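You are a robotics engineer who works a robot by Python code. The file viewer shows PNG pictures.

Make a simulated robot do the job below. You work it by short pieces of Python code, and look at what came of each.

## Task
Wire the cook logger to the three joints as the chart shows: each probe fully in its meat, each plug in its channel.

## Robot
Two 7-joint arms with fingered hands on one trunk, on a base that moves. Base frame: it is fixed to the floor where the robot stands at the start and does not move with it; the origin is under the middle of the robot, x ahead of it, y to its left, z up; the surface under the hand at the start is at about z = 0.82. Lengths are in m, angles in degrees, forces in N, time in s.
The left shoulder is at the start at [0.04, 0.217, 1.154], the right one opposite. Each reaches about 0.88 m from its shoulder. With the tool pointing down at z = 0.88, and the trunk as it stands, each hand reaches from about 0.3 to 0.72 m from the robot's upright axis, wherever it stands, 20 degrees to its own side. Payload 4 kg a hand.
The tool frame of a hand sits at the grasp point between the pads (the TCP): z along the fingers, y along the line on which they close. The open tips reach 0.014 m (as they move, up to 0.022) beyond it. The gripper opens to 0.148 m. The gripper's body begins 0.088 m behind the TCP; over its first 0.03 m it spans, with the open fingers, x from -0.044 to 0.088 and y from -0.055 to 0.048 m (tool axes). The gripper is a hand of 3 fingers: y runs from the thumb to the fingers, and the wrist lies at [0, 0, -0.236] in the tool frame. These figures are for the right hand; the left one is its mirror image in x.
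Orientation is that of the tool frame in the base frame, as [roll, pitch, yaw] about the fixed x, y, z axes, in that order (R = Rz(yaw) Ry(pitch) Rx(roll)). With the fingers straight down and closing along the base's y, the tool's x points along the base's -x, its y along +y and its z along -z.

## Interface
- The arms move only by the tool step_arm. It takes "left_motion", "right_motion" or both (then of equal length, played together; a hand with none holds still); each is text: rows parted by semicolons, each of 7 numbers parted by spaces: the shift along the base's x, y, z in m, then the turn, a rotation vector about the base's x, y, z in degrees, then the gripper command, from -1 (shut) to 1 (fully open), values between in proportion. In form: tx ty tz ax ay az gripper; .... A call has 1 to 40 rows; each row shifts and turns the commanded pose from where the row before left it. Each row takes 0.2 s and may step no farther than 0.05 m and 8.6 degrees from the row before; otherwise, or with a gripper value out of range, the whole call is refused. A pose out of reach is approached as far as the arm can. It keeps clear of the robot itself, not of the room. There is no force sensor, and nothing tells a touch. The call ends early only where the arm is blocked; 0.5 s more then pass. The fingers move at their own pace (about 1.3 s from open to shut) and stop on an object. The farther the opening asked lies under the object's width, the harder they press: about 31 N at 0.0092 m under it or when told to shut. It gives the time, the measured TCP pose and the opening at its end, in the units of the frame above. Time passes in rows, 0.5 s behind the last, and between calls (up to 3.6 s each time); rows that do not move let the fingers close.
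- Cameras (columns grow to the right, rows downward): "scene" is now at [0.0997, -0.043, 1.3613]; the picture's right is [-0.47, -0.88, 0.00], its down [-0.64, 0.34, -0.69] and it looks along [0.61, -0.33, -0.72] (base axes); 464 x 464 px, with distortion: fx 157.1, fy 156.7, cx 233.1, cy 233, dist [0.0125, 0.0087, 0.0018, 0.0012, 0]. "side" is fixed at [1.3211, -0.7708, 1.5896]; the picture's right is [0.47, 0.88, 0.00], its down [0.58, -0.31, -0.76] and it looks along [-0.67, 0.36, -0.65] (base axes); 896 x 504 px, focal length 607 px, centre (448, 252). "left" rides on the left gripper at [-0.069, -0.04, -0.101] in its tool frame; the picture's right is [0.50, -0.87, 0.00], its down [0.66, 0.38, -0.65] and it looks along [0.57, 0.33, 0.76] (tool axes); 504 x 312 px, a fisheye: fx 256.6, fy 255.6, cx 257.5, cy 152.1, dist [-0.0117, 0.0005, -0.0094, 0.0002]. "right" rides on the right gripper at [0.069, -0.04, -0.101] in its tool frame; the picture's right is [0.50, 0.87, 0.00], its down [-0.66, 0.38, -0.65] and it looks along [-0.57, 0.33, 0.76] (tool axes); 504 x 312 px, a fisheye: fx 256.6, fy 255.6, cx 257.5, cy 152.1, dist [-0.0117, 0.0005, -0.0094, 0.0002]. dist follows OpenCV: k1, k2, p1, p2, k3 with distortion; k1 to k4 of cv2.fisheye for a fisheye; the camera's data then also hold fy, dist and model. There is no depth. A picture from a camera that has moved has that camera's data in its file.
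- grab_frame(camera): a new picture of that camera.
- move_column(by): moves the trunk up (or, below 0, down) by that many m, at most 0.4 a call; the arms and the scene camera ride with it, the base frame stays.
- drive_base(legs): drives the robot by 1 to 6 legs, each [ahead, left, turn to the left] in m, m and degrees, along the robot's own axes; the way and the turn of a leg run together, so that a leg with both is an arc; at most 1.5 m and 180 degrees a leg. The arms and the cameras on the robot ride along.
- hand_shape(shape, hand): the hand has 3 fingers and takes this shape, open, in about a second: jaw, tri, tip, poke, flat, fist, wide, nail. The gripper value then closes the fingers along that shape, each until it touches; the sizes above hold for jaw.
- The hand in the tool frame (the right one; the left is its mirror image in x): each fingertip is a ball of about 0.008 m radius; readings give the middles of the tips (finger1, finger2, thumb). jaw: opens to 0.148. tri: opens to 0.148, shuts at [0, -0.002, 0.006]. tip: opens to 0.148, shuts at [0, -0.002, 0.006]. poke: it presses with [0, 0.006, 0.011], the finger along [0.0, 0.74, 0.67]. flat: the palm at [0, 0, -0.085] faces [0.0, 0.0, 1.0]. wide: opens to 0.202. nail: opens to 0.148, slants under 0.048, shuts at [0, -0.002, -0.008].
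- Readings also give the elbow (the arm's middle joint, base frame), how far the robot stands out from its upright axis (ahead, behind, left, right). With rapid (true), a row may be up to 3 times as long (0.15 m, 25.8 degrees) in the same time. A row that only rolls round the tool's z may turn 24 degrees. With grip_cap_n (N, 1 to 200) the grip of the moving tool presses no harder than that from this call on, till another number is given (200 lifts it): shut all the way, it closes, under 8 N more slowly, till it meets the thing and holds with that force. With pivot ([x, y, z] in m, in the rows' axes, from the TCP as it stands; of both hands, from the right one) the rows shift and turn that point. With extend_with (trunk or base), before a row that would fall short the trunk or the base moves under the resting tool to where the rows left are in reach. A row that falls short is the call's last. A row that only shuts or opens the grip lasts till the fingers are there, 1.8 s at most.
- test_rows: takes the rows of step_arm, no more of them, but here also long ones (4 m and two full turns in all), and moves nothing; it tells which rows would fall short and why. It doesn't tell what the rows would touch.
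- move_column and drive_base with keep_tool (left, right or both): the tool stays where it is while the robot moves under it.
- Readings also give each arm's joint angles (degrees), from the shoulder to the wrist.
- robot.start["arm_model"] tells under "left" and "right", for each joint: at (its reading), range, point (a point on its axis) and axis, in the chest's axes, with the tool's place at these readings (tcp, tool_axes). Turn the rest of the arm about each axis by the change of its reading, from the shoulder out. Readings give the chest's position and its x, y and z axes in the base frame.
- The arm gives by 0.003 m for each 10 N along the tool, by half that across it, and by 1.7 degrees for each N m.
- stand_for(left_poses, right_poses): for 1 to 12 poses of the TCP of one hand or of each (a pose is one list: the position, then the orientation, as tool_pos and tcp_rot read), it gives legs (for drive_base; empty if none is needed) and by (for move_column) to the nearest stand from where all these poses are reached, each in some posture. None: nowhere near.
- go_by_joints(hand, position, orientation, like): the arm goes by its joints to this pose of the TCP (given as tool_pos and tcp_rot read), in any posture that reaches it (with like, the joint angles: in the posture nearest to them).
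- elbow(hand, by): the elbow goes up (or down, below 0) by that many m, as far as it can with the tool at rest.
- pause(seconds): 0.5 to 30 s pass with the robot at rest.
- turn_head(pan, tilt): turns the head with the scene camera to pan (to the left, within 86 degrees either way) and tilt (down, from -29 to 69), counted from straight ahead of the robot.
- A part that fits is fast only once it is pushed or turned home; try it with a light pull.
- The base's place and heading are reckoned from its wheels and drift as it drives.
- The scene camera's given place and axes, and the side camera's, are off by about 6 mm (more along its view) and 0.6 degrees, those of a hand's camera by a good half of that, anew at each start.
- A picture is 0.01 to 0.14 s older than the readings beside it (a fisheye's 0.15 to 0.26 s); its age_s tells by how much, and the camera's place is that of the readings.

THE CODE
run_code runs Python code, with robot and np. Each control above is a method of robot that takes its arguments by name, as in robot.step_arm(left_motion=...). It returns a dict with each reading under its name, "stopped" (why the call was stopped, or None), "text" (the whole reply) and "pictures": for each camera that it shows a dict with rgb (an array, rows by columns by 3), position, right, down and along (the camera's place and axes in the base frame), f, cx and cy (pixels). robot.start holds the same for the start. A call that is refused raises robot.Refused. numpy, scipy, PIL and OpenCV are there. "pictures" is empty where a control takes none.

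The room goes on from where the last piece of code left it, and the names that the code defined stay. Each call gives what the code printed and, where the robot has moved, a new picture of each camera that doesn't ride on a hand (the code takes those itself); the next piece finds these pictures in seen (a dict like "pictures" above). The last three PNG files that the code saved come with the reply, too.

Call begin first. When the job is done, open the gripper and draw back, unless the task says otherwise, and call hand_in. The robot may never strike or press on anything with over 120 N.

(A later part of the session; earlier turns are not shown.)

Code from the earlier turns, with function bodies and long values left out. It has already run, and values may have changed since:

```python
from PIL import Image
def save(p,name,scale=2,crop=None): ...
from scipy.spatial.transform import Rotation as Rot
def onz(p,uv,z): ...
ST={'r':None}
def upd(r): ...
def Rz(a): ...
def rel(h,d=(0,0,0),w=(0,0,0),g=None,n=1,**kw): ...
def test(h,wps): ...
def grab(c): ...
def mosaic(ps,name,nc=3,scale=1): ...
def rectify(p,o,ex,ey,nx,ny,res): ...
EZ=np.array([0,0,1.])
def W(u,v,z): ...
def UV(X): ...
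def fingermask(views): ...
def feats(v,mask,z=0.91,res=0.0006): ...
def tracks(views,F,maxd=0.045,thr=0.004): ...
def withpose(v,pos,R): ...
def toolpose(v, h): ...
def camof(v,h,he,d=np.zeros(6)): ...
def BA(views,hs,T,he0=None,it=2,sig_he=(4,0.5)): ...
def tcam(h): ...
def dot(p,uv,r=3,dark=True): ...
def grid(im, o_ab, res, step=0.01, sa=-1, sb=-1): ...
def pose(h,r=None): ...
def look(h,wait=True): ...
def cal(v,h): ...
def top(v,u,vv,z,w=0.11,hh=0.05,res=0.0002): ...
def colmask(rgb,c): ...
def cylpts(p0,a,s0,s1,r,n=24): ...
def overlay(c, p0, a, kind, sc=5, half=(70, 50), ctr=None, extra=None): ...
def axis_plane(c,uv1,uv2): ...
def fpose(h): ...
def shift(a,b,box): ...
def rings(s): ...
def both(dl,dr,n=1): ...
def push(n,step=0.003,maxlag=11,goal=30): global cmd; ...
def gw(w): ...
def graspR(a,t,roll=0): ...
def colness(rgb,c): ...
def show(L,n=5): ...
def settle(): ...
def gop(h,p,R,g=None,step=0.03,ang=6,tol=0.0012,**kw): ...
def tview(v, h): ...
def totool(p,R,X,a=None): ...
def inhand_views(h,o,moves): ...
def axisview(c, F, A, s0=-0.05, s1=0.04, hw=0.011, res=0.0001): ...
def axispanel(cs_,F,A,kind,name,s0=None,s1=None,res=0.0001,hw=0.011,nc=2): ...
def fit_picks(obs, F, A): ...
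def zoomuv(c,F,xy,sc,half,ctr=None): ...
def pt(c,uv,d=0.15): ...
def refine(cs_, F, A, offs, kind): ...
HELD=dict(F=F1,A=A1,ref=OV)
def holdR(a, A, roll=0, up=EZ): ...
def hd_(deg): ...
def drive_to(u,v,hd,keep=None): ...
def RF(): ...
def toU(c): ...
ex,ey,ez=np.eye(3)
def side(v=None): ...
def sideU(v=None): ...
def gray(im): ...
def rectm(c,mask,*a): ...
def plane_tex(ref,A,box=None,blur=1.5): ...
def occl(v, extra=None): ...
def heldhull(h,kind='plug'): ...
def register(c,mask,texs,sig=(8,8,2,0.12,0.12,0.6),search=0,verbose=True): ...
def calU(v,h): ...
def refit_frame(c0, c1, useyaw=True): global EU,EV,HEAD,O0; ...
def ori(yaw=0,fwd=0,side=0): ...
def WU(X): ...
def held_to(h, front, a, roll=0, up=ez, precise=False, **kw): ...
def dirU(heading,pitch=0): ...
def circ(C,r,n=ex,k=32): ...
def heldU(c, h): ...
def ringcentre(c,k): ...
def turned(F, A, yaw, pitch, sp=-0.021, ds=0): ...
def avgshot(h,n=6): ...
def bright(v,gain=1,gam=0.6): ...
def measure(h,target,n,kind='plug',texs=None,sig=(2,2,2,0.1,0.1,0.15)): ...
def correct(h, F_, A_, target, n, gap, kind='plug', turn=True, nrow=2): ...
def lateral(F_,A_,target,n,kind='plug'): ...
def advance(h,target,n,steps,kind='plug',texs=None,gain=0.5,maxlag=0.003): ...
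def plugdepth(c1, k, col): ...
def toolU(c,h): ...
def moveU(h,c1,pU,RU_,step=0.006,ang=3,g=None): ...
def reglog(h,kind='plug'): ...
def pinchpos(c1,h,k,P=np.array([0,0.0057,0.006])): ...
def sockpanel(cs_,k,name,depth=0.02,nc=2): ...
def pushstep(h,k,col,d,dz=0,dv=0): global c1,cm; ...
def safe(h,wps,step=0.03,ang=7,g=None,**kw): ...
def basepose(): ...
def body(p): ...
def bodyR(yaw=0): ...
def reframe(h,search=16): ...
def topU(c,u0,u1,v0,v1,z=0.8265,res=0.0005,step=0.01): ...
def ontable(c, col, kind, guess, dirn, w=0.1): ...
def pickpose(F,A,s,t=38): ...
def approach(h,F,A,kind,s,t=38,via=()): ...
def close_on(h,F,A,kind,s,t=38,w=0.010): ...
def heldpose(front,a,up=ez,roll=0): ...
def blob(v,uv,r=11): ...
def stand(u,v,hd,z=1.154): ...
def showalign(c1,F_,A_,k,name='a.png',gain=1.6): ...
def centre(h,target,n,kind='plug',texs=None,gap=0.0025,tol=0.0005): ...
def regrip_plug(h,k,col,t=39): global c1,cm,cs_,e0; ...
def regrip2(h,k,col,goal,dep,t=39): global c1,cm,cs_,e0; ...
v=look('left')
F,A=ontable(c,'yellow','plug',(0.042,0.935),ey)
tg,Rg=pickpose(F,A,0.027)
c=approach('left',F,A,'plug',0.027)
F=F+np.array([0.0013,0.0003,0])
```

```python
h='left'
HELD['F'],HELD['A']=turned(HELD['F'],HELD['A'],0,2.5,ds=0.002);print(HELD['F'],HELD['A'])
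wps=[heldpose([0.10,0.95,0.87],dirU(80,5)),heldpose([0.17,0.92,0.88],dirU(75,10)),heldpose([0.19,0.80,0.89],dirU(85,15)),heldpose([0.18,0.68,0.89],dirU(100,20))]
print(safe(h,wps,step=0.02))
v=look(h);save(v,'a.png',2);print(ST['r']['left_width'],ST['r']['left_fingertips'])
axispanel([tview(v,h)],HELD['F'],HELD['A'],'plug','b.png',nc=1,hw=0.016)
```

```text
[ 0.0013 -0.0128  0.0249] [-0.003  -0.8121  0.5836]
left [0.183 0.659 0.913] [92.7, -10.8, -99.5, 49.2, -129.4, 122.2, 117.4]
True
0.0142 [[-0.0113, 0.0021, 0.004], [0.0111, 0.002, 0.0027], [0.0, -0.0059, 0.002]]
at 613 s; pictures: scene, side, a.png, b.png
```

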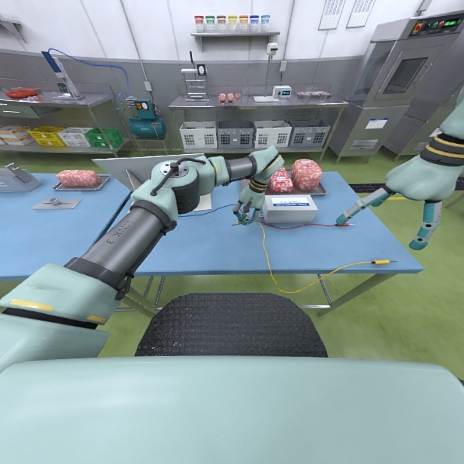

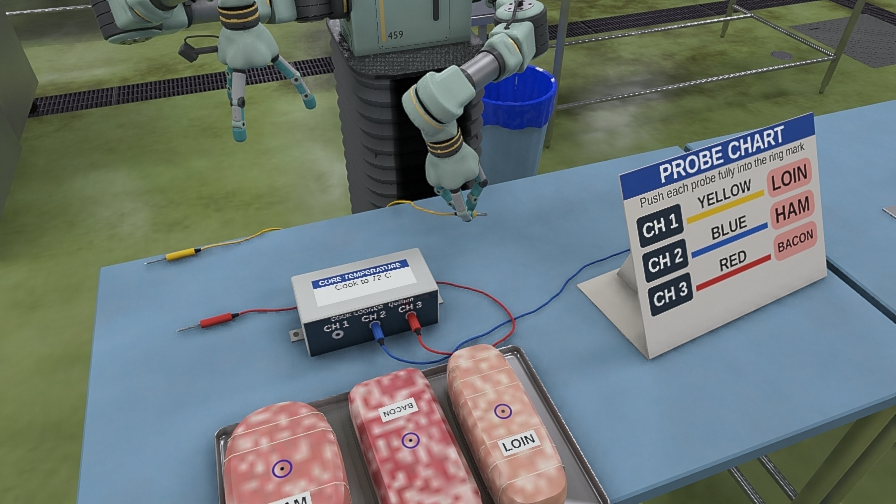

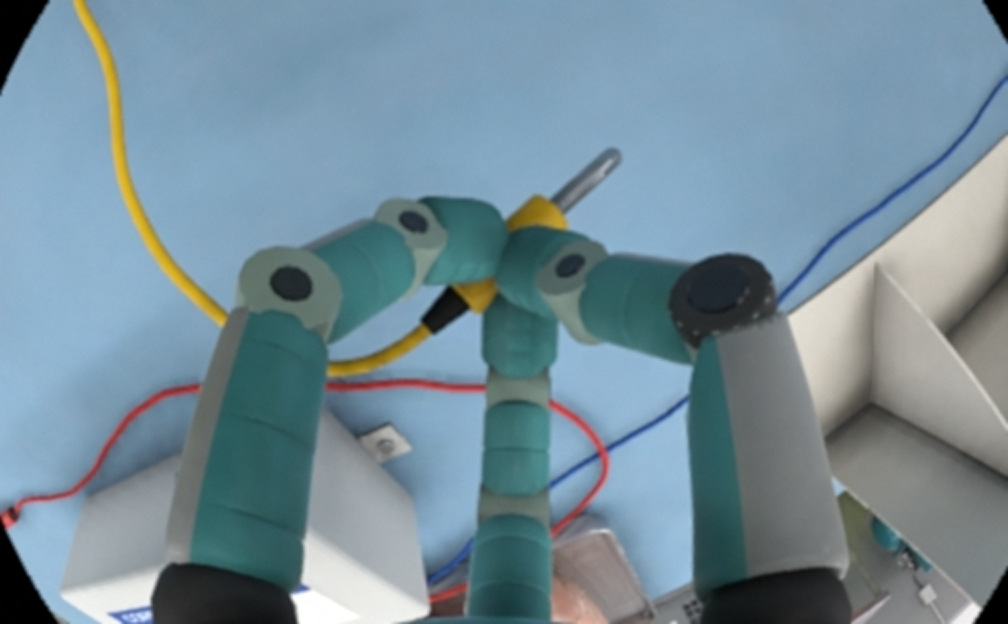

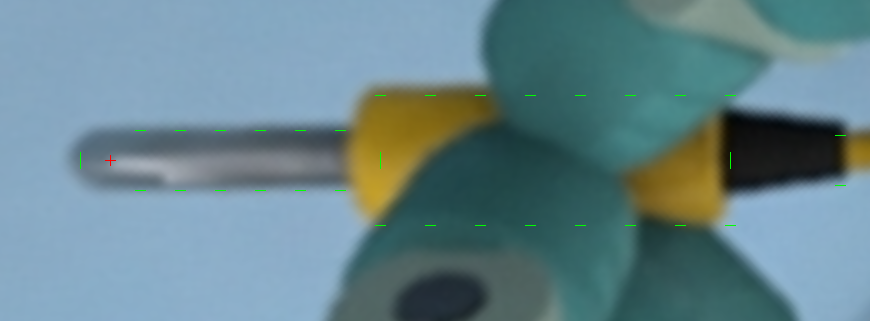

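```python
s=sideU();print(onz(s,(181,255),0.827),onz(s,(180,259),0.827))
wps=[heldpose([0.21,0.76,0.89],dirU(85,15)),heldpose([0.21,0.88,0.885],dirU(75,10)),heldpose([0.21,0.955,0.88],dirU(75,10))]
print(safe(h,wps,step=0.015))
settle();s=sideU();Image.fromarray(topU(s,-0.02,0.50,0.0,1.0,res=0.0008,step=0.025)).save('a.png')
```

```text
[0.0391 0.1383 0.827 ] [0.0504 0.1363 0.827 ]
left [0.203 0.932 0.896] [97.5, 25.2, -110.4, 86.9, -136.6, 112.3, 100.3]
True
at 619 s; pictures: scene, side, a.png
```

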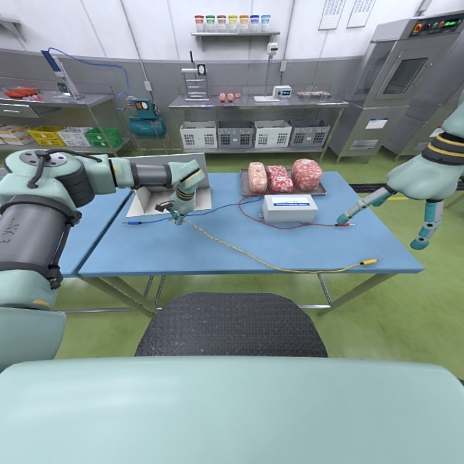

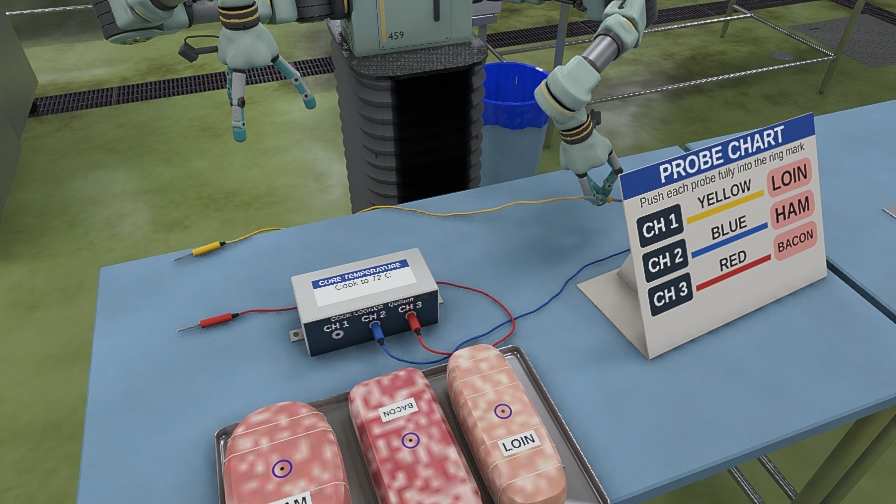

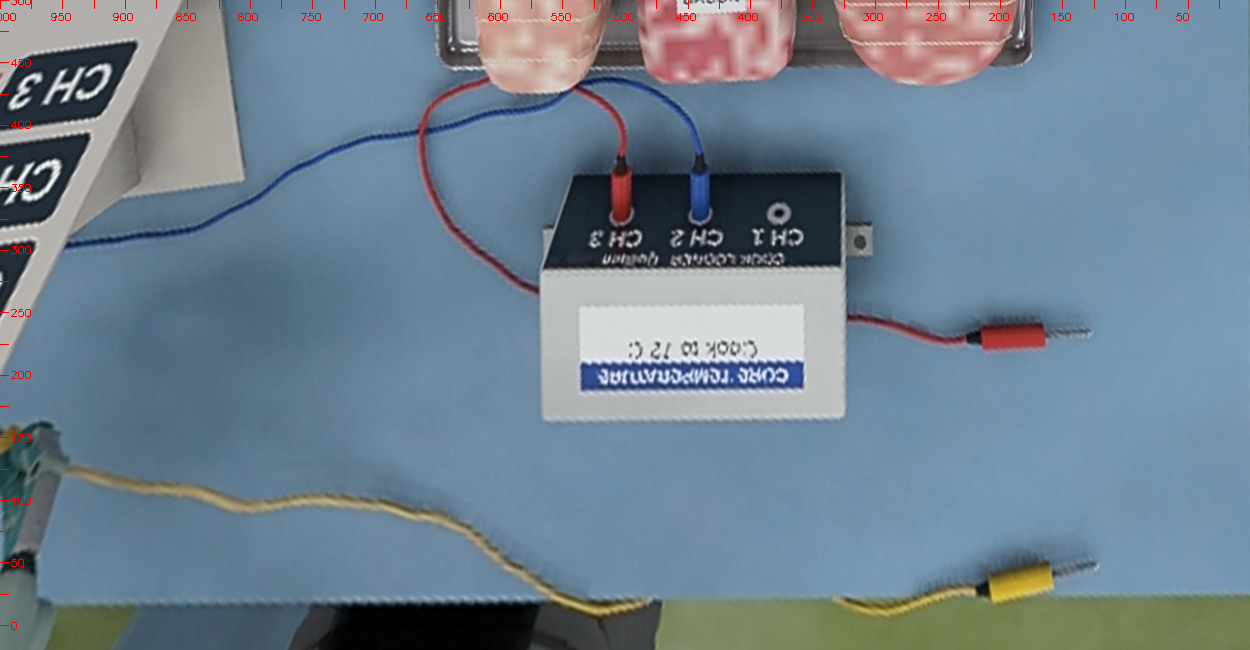

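```python
p,R=pose('right');print(UV(p),Rot.from_matrix(R@ori(0).T).as_rotvec(degrees=True),ST['r']['right_joint angles'])
HL=dict(HELD)
print(test('right',[(W(0.06,0.20,0.96),ori(0))]))
F=np.array([0.038,0.16,0.827]);A=dirU(-80)
tg,Rg=pickpose(F,A,0.036);print(test('right',[(W(0.06,0.20,0.96),ori(0)),(tg+0.06*EZ,Rg),(tg,Rg)]))
```

```text
[0.0085 0.3427 1.0794] [ 0.4472 -0.2712 59.2071] [106.5, 67.8, -77.4, 115.4, -129.2, 145.3, 24.6]
every row is in reach
right fingertips at the last pose, as now bent (base frame): [[0.302, -0.707, 0.955], [0.443, -0.725, 0.955], [0.357, -0.838, 0.955]]
every row is in reach
right fingertips at the last pose, as now bent (base frame): [[0.267, -0.734, 0.809], [0.409, -0.729, 0.808], [0.342, -0.828, 0.885]]
at 619 s; pictures: scene, side
```

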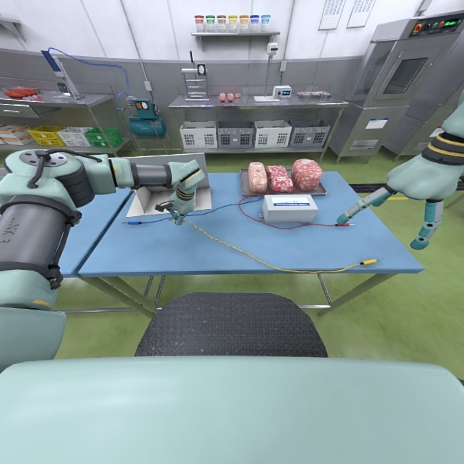

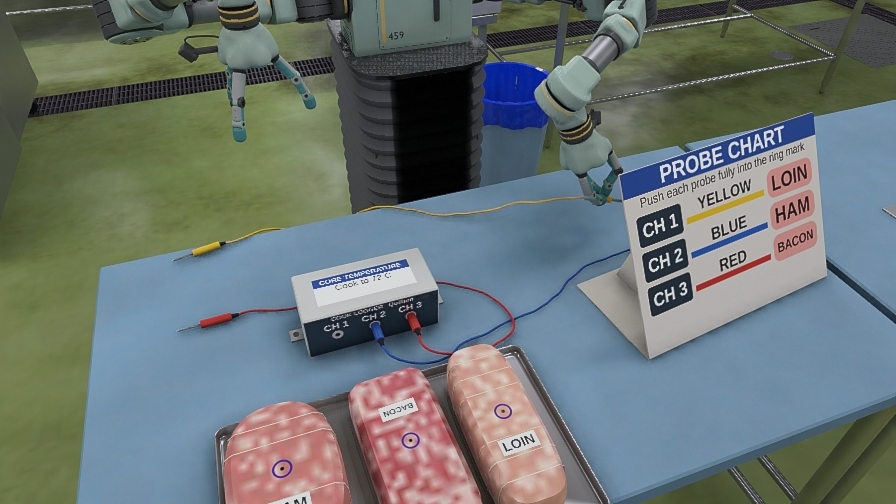

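```python
print(safe('right',[(W(0.07,0.185,0.96),ori(0))]))
v=look('right');c=calU(v,'right');save(v,'a.png',2)
F,A=ontable(c,'yellow','probe',(0.035,0.185),-ey,w=0.11)
axispanel([c],F,A,'probe','b.png',nc=1,hw=0.024)
```

```text
right [0.068 0.185 0.959] [84.1, 74.4, -73.5, 90.2, -135.9, 125.5, 61.0]
True
yellow probe centre [ 34.7 188.9 827. ] heading -77.2 len 54.8 wid 15.3
at 622 s; pictures: scene, side, a.png, b.png
```

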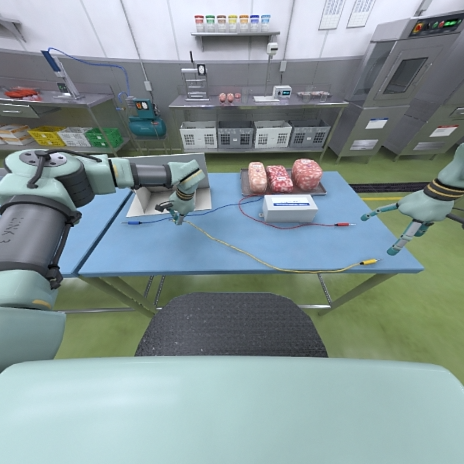

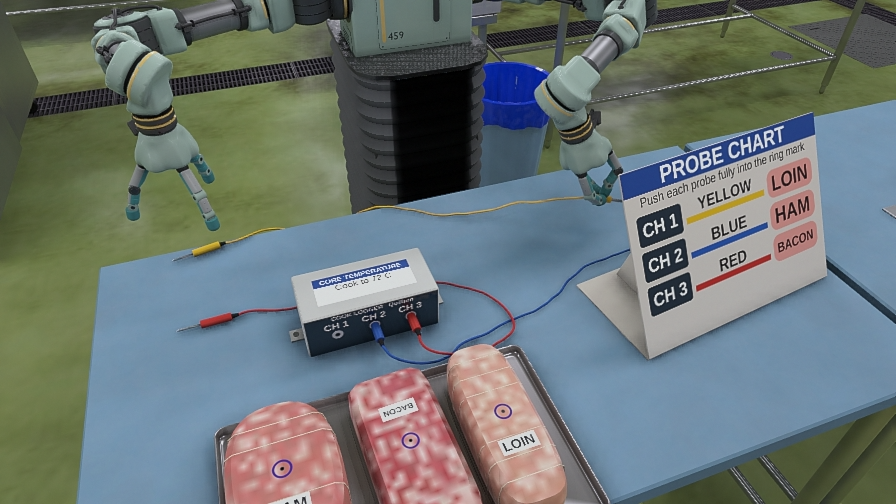

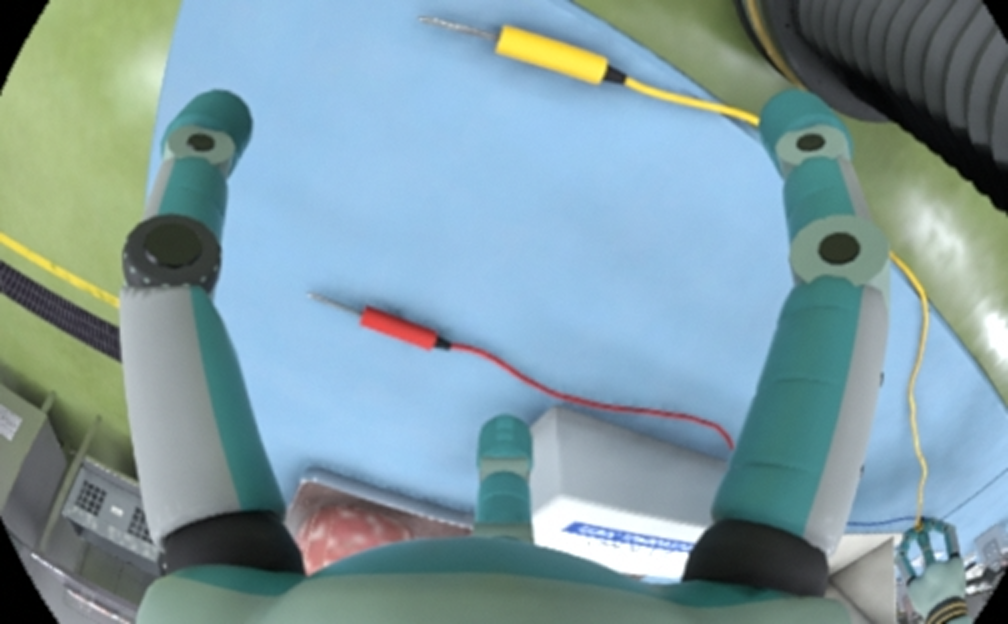

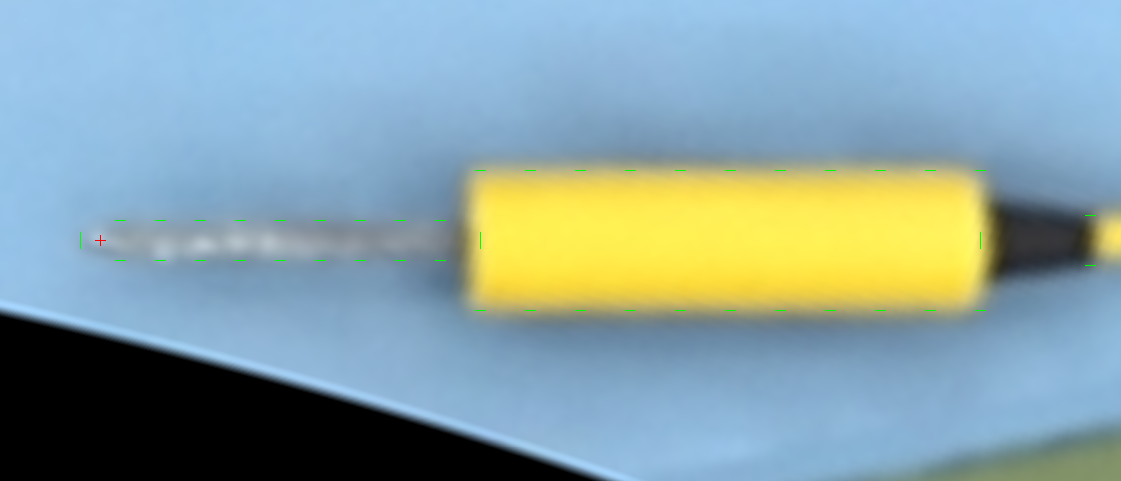

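```python
rel('right',g=gw(0.026));c=approach('right',F,A,'probe',0.030)
save(c,'a.png',2)
```

```text
right uvz [ 33.8 192.  853.6] err [-0.4  0.9 -0.1] ang 0.21 w 0.0254 j [103.5, 68.4, -130.1, 120.5, -164.4, 109.9, 100.9]
at 630 s; pictures: scene, side, b.png, a.png
```

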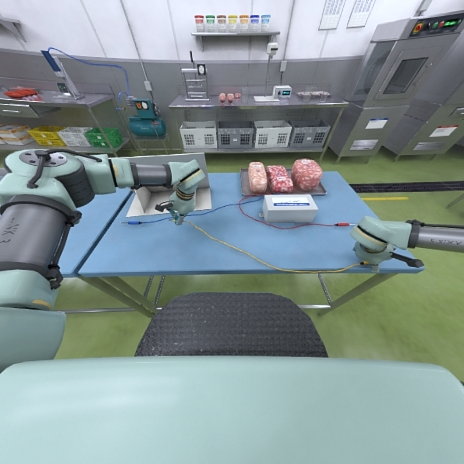

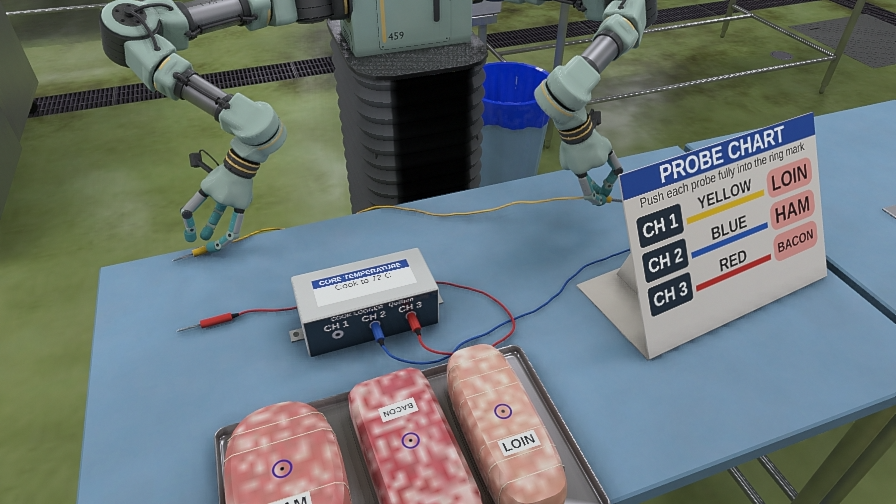

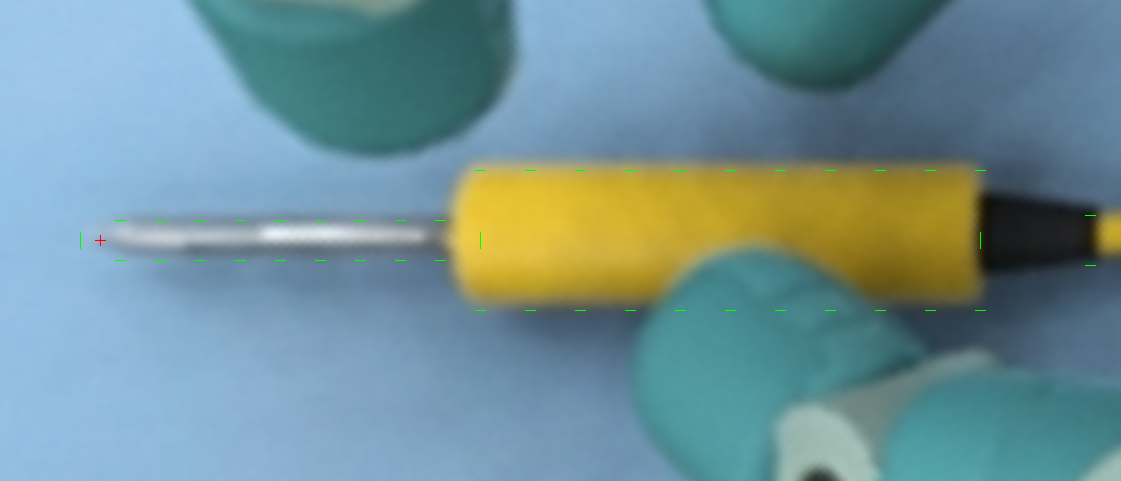

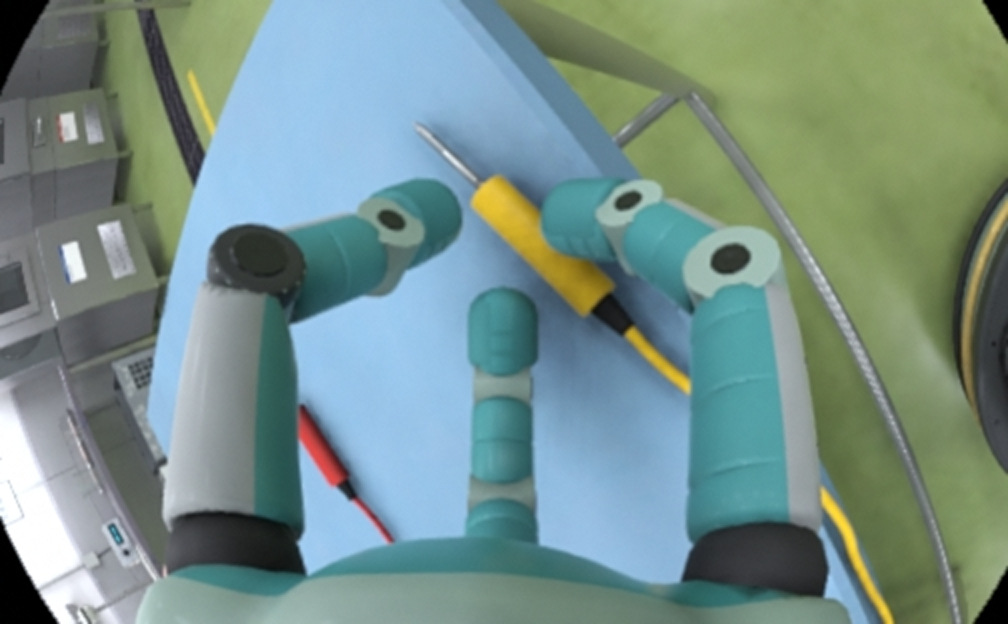

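```python
F=F+np.array([0.0005,0,0])
close_on('right',F,A,'probe',0.030,w=0.011)
HR=dict(HELD);print(HR['F'],HR['A'])
```

```text
right uvz [ 34.7 190.6 839. ] err [ 0.  -0.5  0.1] ang 0.28 w 0.0247 j [100.7, 67.6, -129.6, 118.8, -164.4, 107.9, 102.4]
0.0141 [[0.0117, 0.0027, 0.0037], [-0.0113, 0.0032, 0.004], [0.0003, -0.0065, 0.0008]]
0.0138 [[0.0117, 0.0027, 0.0037], [-0.0113, 0.0032, 0.004], [0.0003, -0.0065, 0.0008]]
[-0.0001 -0.0137  0.026 ] [ 0.0009 -0.7878  0.6159]
at 636 s; pictures: scene, side, b.png
```

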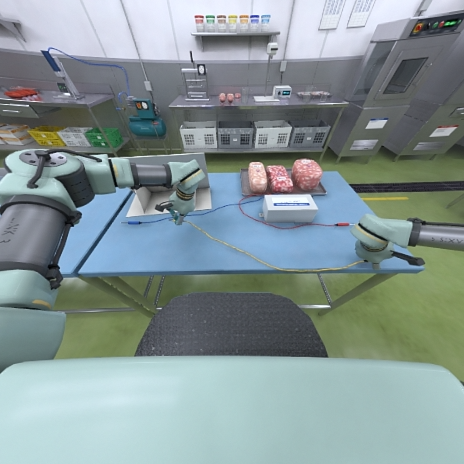

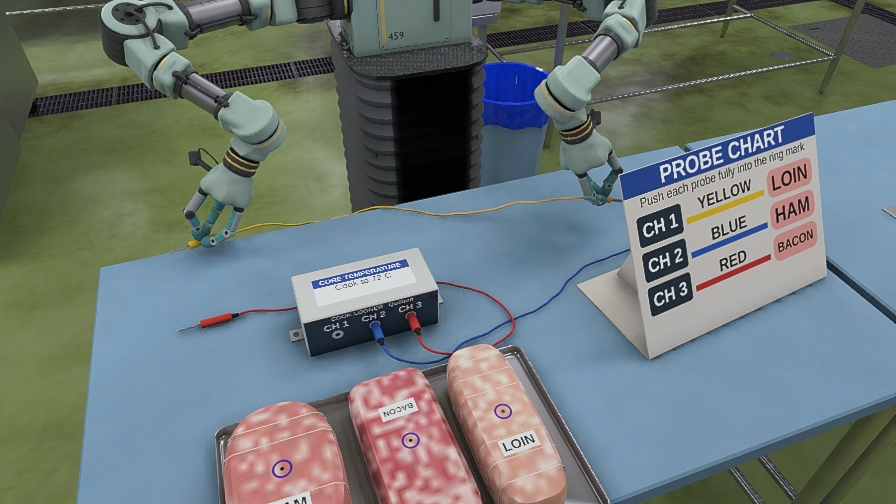

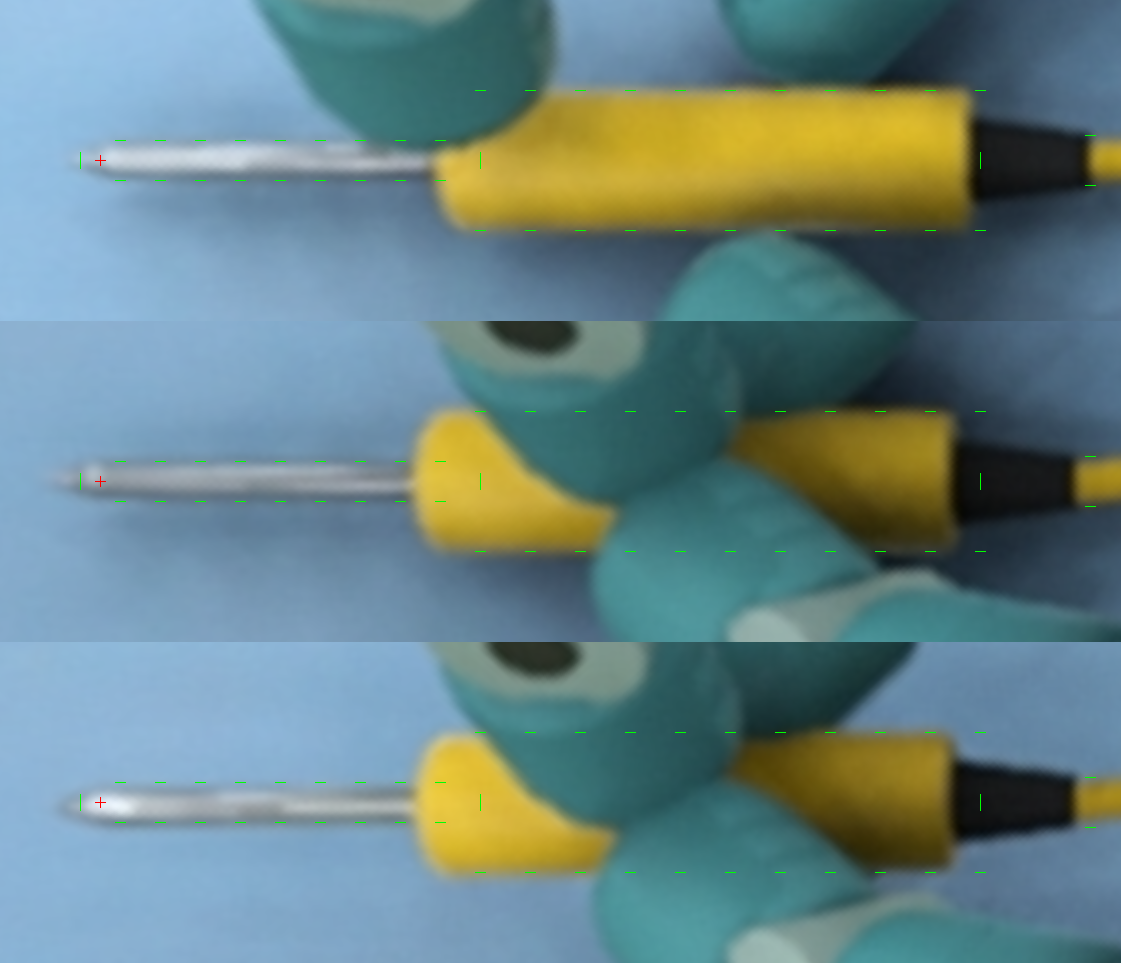

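```python
HELD.update(HR)
wps=[heldpose([0.07,0.17,0.89],dirU(-77,0)),heldpose([0.12,0.15,0.90],dirU(-80,0)),heldpose([0.165,0.125,0.90],dirU(-85,0))]
print(safe('right',wps,step=0.012))
settle();s=sideU();Image.fromarray(topU(s,-0.02,0.50,0.0,1.0,res=0.0008,step=0.025)).save('a.png')
print(ST['r']['left_fingertips'],ST['r']['right_fingertips'])
```

```text
right [0.162 0.15  0.913] [103.4, 55.0, -121.4, 85.8, -148.5, 104.9, 86.2]
True
[[-0.0113, 0.0021, 0.004], [0.0111, 0.002, 0.0027], [0.0, -0.0059, 0.002]] [[0.0111, 0.0027, 0.0039], [-0.0113, 0.0032, 0.004], [0.0003, -0.0065, 0.0008]]
at 642 s; pictures: scene, side, a.png
```

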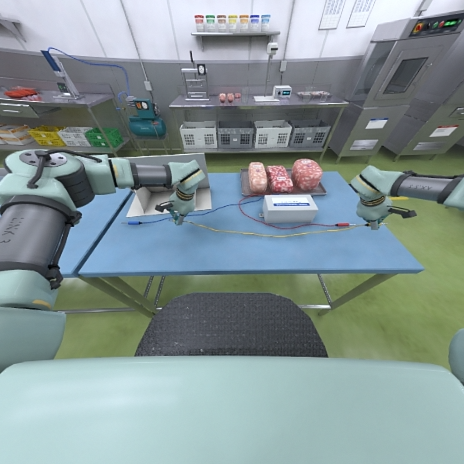

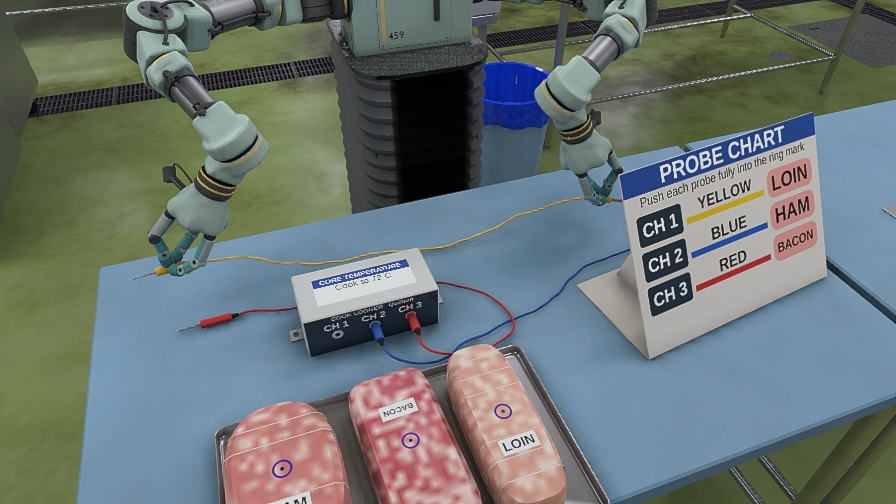

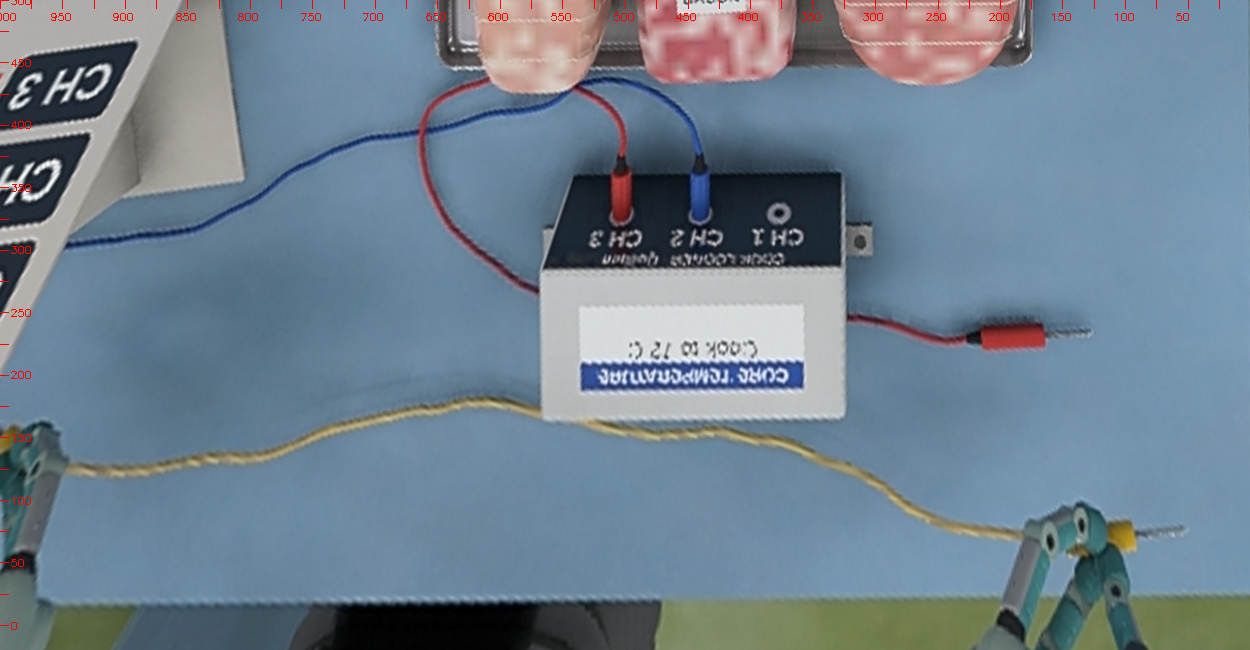

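```python
Fp=np.array([0.15,0.17,0.827]);Ap=dirU(-87);tg,Rg=pickpose(Fp,Ap,0.030)
print(safe('right',[(tg+0.02*EZ,Rg)],step=0.012));gop('right',tg+0.0012*EZ,Rg,step=0.005)
rel('right',g=gw(0.026));settle();rel('right',(0,0,0.06),n=5);v=look('right');save(v,'a.png',2)
HELD.clear();HELD.update(HL);print(HELD['F'],HELD['hand'],HELD['kind'])
```

```text
right [0.147 0.199 0.856] [96.4, 51.4, -120.7, 90.4, -150.8, 106.8, 97.3]
True
right uvz [148.6 196.4 839.1] err [ 0.  -0.9  0.2] ang 0.31 w 0.015 j [93.5, 50.8, -119.7, 88.5, -151.0, 104.7, 98.9]
[ 0.0013 -0.0128  0.0249] left plug
at 651 s; pictures: scene, side, a.png
```

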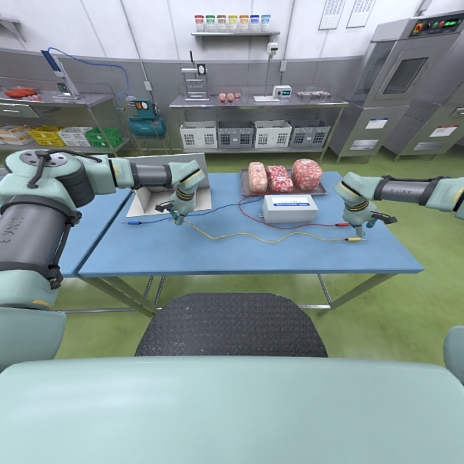

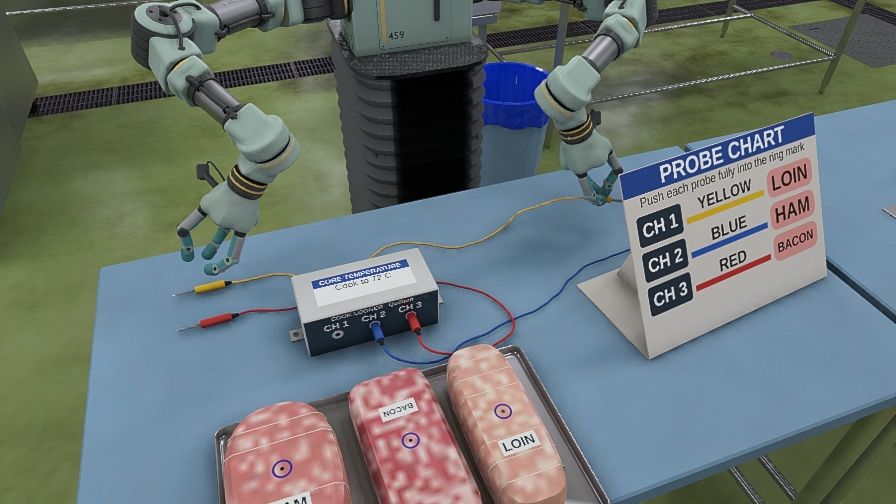

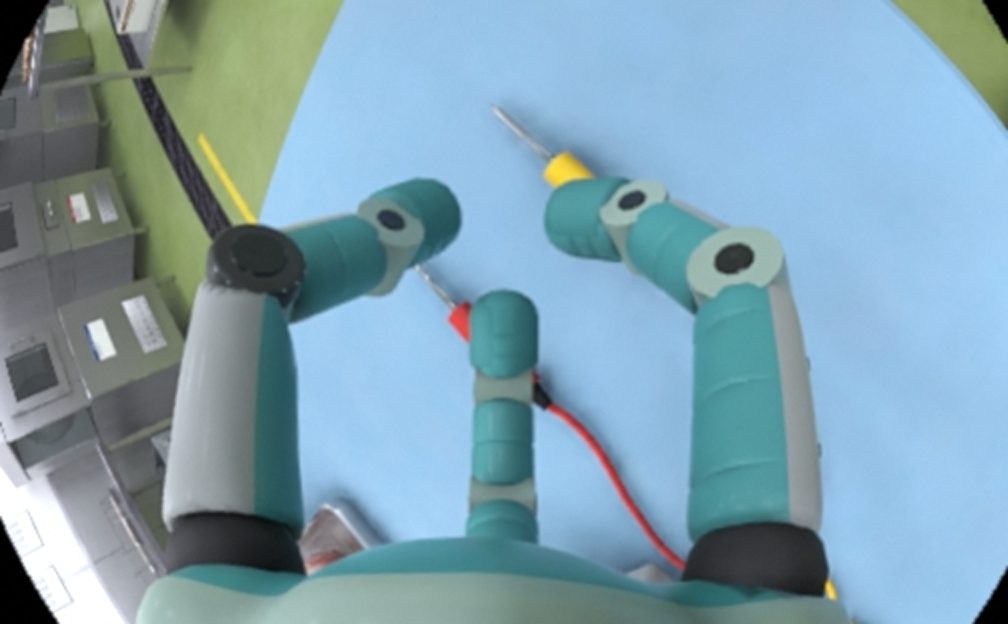

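```python
h='left'
wps=[heldpose([0.21,0.93,0.93],dirU(90,15)),heldpose([0.21,0.86,0.98],dirU(110,20)),heldpose([0.20,0.80,1.0],dirU(130,20))]
print(safe(h,wps,step=0.02))
P0=np.array([0.20,0.80,1.0]);Rr=Rz(-50)@ori(60,0,35);pr=WU(P0-0.15*dirU(40)+np.array([0,0,-0.015]))
w2=[(W(0.12,0.30,1.0),ori(10,0,0)),(W(0.08,0.5,1.02),Rz(-30)@ori(45,0,20)),(pr,Rr)]
print(test('right',w2))
```

```text
left [0.213 0.783 1.023] [104.2, 2.5, -102.6, 47.2, -124.5, 135.6, 122.3]
True
every row is in reach
right fingertips at the last pose, as now bent (base frame): [[0.447, -0.249, 0.976], [0.479, -0.25, 0.994], [0.466, -0.28, 0.975]]
at 656 s; pictures: scene, side
```

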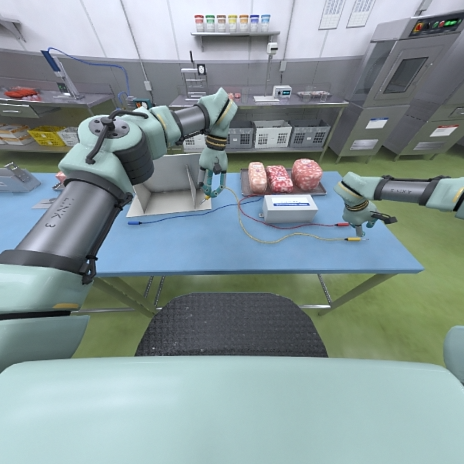

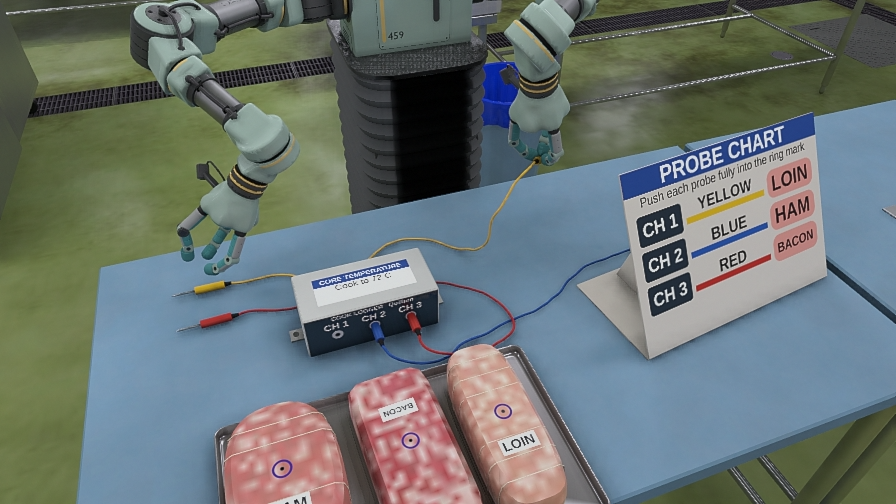

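```python
rel('right',(0,0,0.04),n=2)
w2[-1]=(pr+0.012*EZ-0.01*(RF()@dirU(40)),Rr)
print(safe('right',w2,g=1))
ls,own=inhand_views('left','right',[(0,0,0),(0,0,0.02),(0,0,-0.04)])
save(ls[0],'a.png',2)
axispanel(ls+[own],HELD['F'],HELD['A'],'plug','b.png')
```

```text
right [0.077 0.698 1.   ] [95.6, 29.5, -87.1, 131.9, -141.0, 89.8, 159.7]
True
at 666 s; pictures: scene, side, a.png, b.png
```

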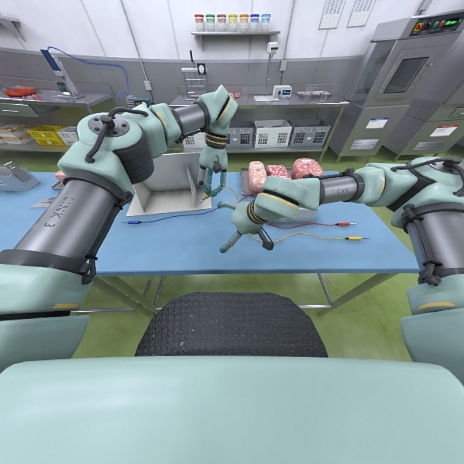

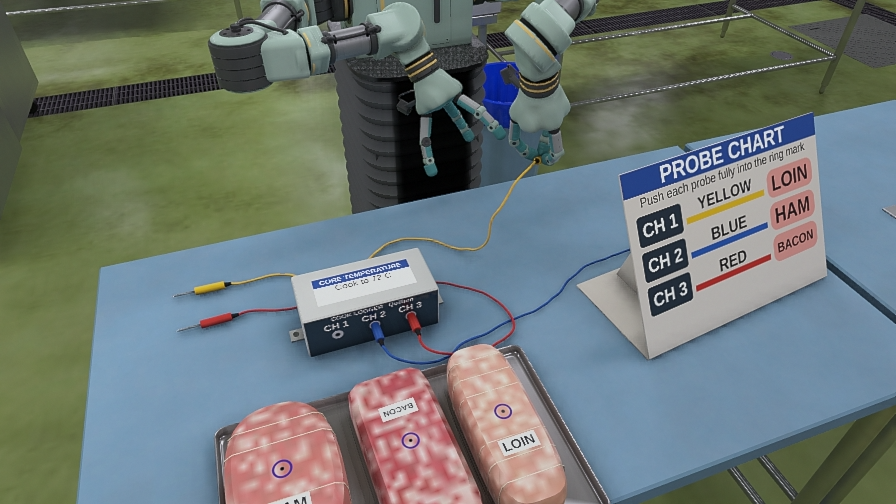

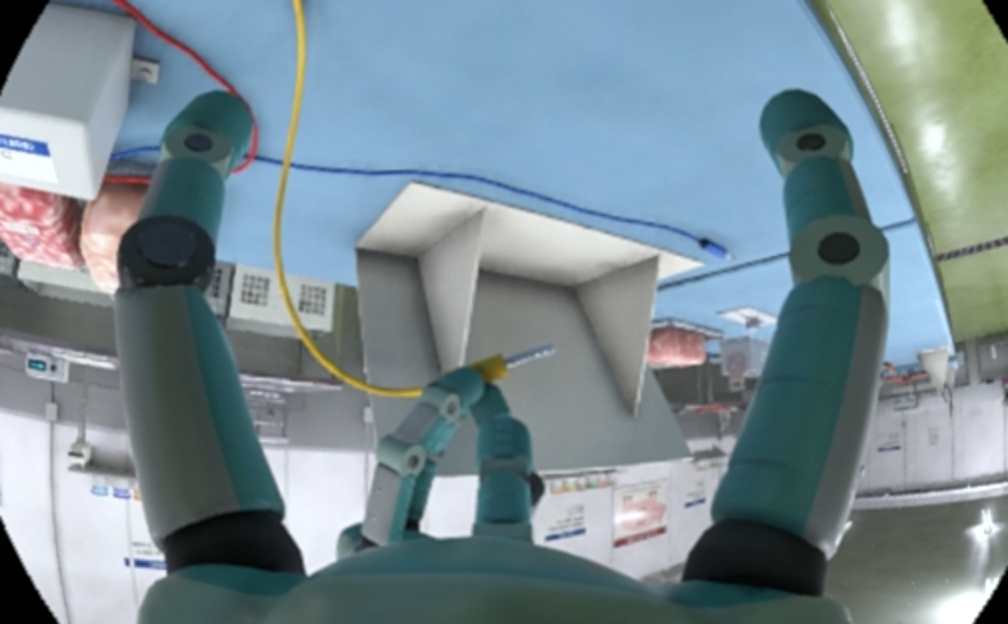

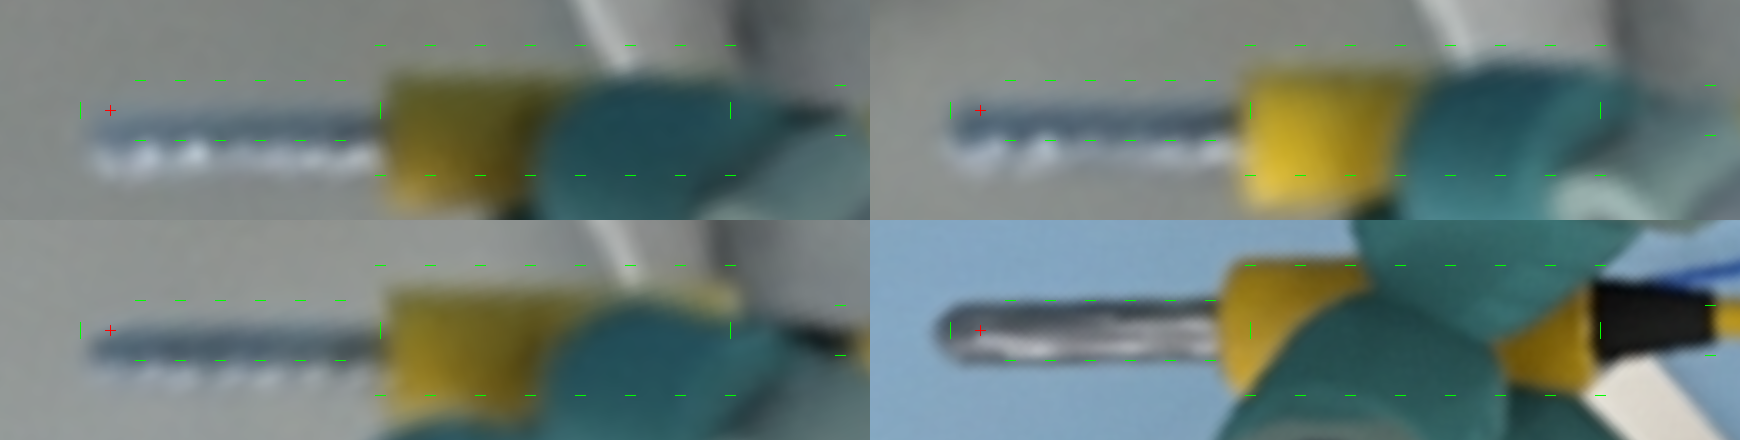

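```python
offs=[[(0.025,3.6,None),(0.002,3.2,None)],[(0.025,3.1,None),(0.002,2.6,None)],[(0.025,3.1,None),(0.002,2.8,None)],[(0.027,0.2,1.3),(0.003,-0.1,None),(-0.04,-1.1,None)]]
F1,A1=refine(ls+[own],HELD['F'],HELD['A'],offs,'plug');print(F1,A1)
axispanel(ls+[own],F1,A1,'plug','b.png')
```

```text
resid [0.34 0.34 0.02 0.11 0.31 0.23 0.05 0.22 0.03 0.34 0.13]
[-0.0008 -0.0139  0.0218] [ 0.0105 -0.821   0.5708]
at 666 s; pictures: b.png
```

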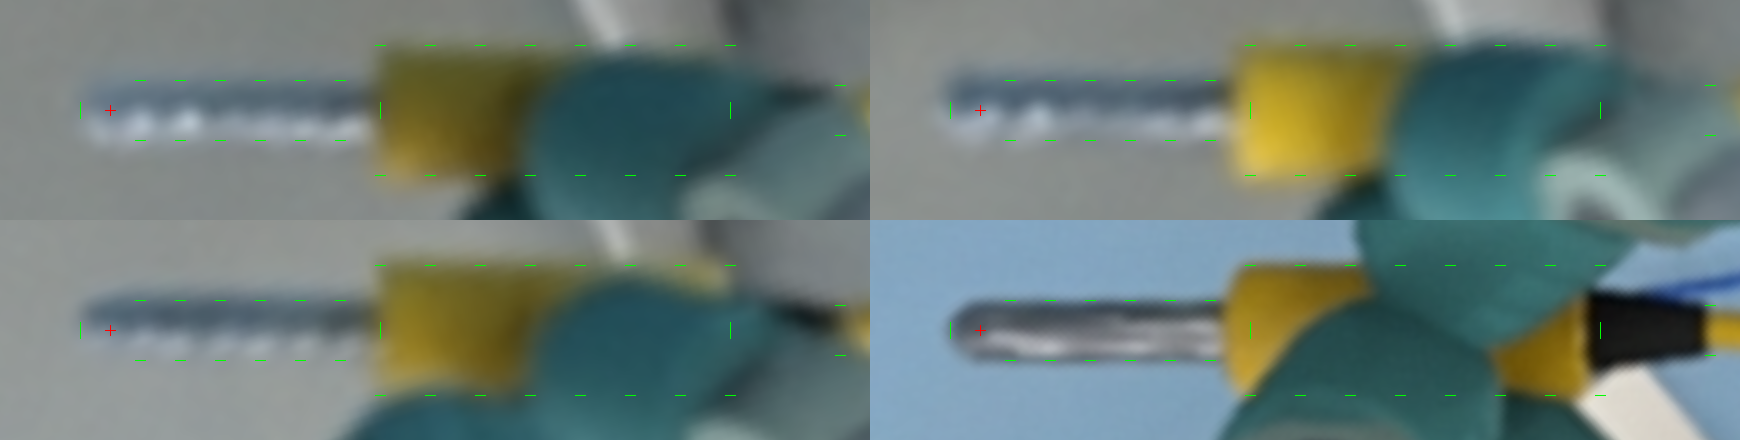

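```python
HELD['F'],HELD['A']=F1,A1;HELD['ref']=own
print(safe('right',[(W(0.04,0.55,1.05),Rz(-25)@ori(60,0,18)),(body([0.38,-0.36,1.08]),bodyR(60))]))
print(safe('left',[heldpose([0.21,0.76,0.99],dirU(130,25))],step=0.02))
r=drive_to(-0.33,0.64,-28,keep='left');print(r['left_joint angles'])
print(safe('left',[heldpose([0.29,0.72,0.97],dirU(140,25))],step=0.02))
r=drive_to(-0.28,0.58,-57,keep='left');print(r['left_joint angles'])
upd(robot.turn_head(pan=45,tilt=45))
v=look('left');save(v,'a.png',2)
```

```text
right [0.003 0.338 1.081] [128.0, 68.5, -104.8, 116.6, -114.4, 128.1, 33.2]
True
left [0.222 0.747 1.006] [100.7, 1.8, -95.8, 48.6, -125.0, 128.5, 131.6]
True
base (array([-0.3268,  0.6383]), np.float64(-27.793534983414897)) R [-0.162  0.144  1.082] [128.0, 68.5, -104.9, 116.4, -114.5, 128.2, 32.9] L [0.22  0.75  1.006]
[103.0, 58.2, -92.6, 103.5, -126.8, 133.5, 155.5]
left [0.305 0.708 0.989] [99.5, 46.5, -93.9, 77.4, -128.1, 130.2, 152.3]
True
base (array([-0.2786,  0.5804]), np.float64(-55.893534983414895)) R [-0.365  0.066  1.083] [128.4, 68.2, -105.0, 115.8, -114.5, 128.6, 32.4] L [0.305 0.718 0.988]
[101.8, 103.9, -85.3, 111.7, -146.6, 153.5, 142.4]
at 685 s; pictures: scene, side, a.png
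```

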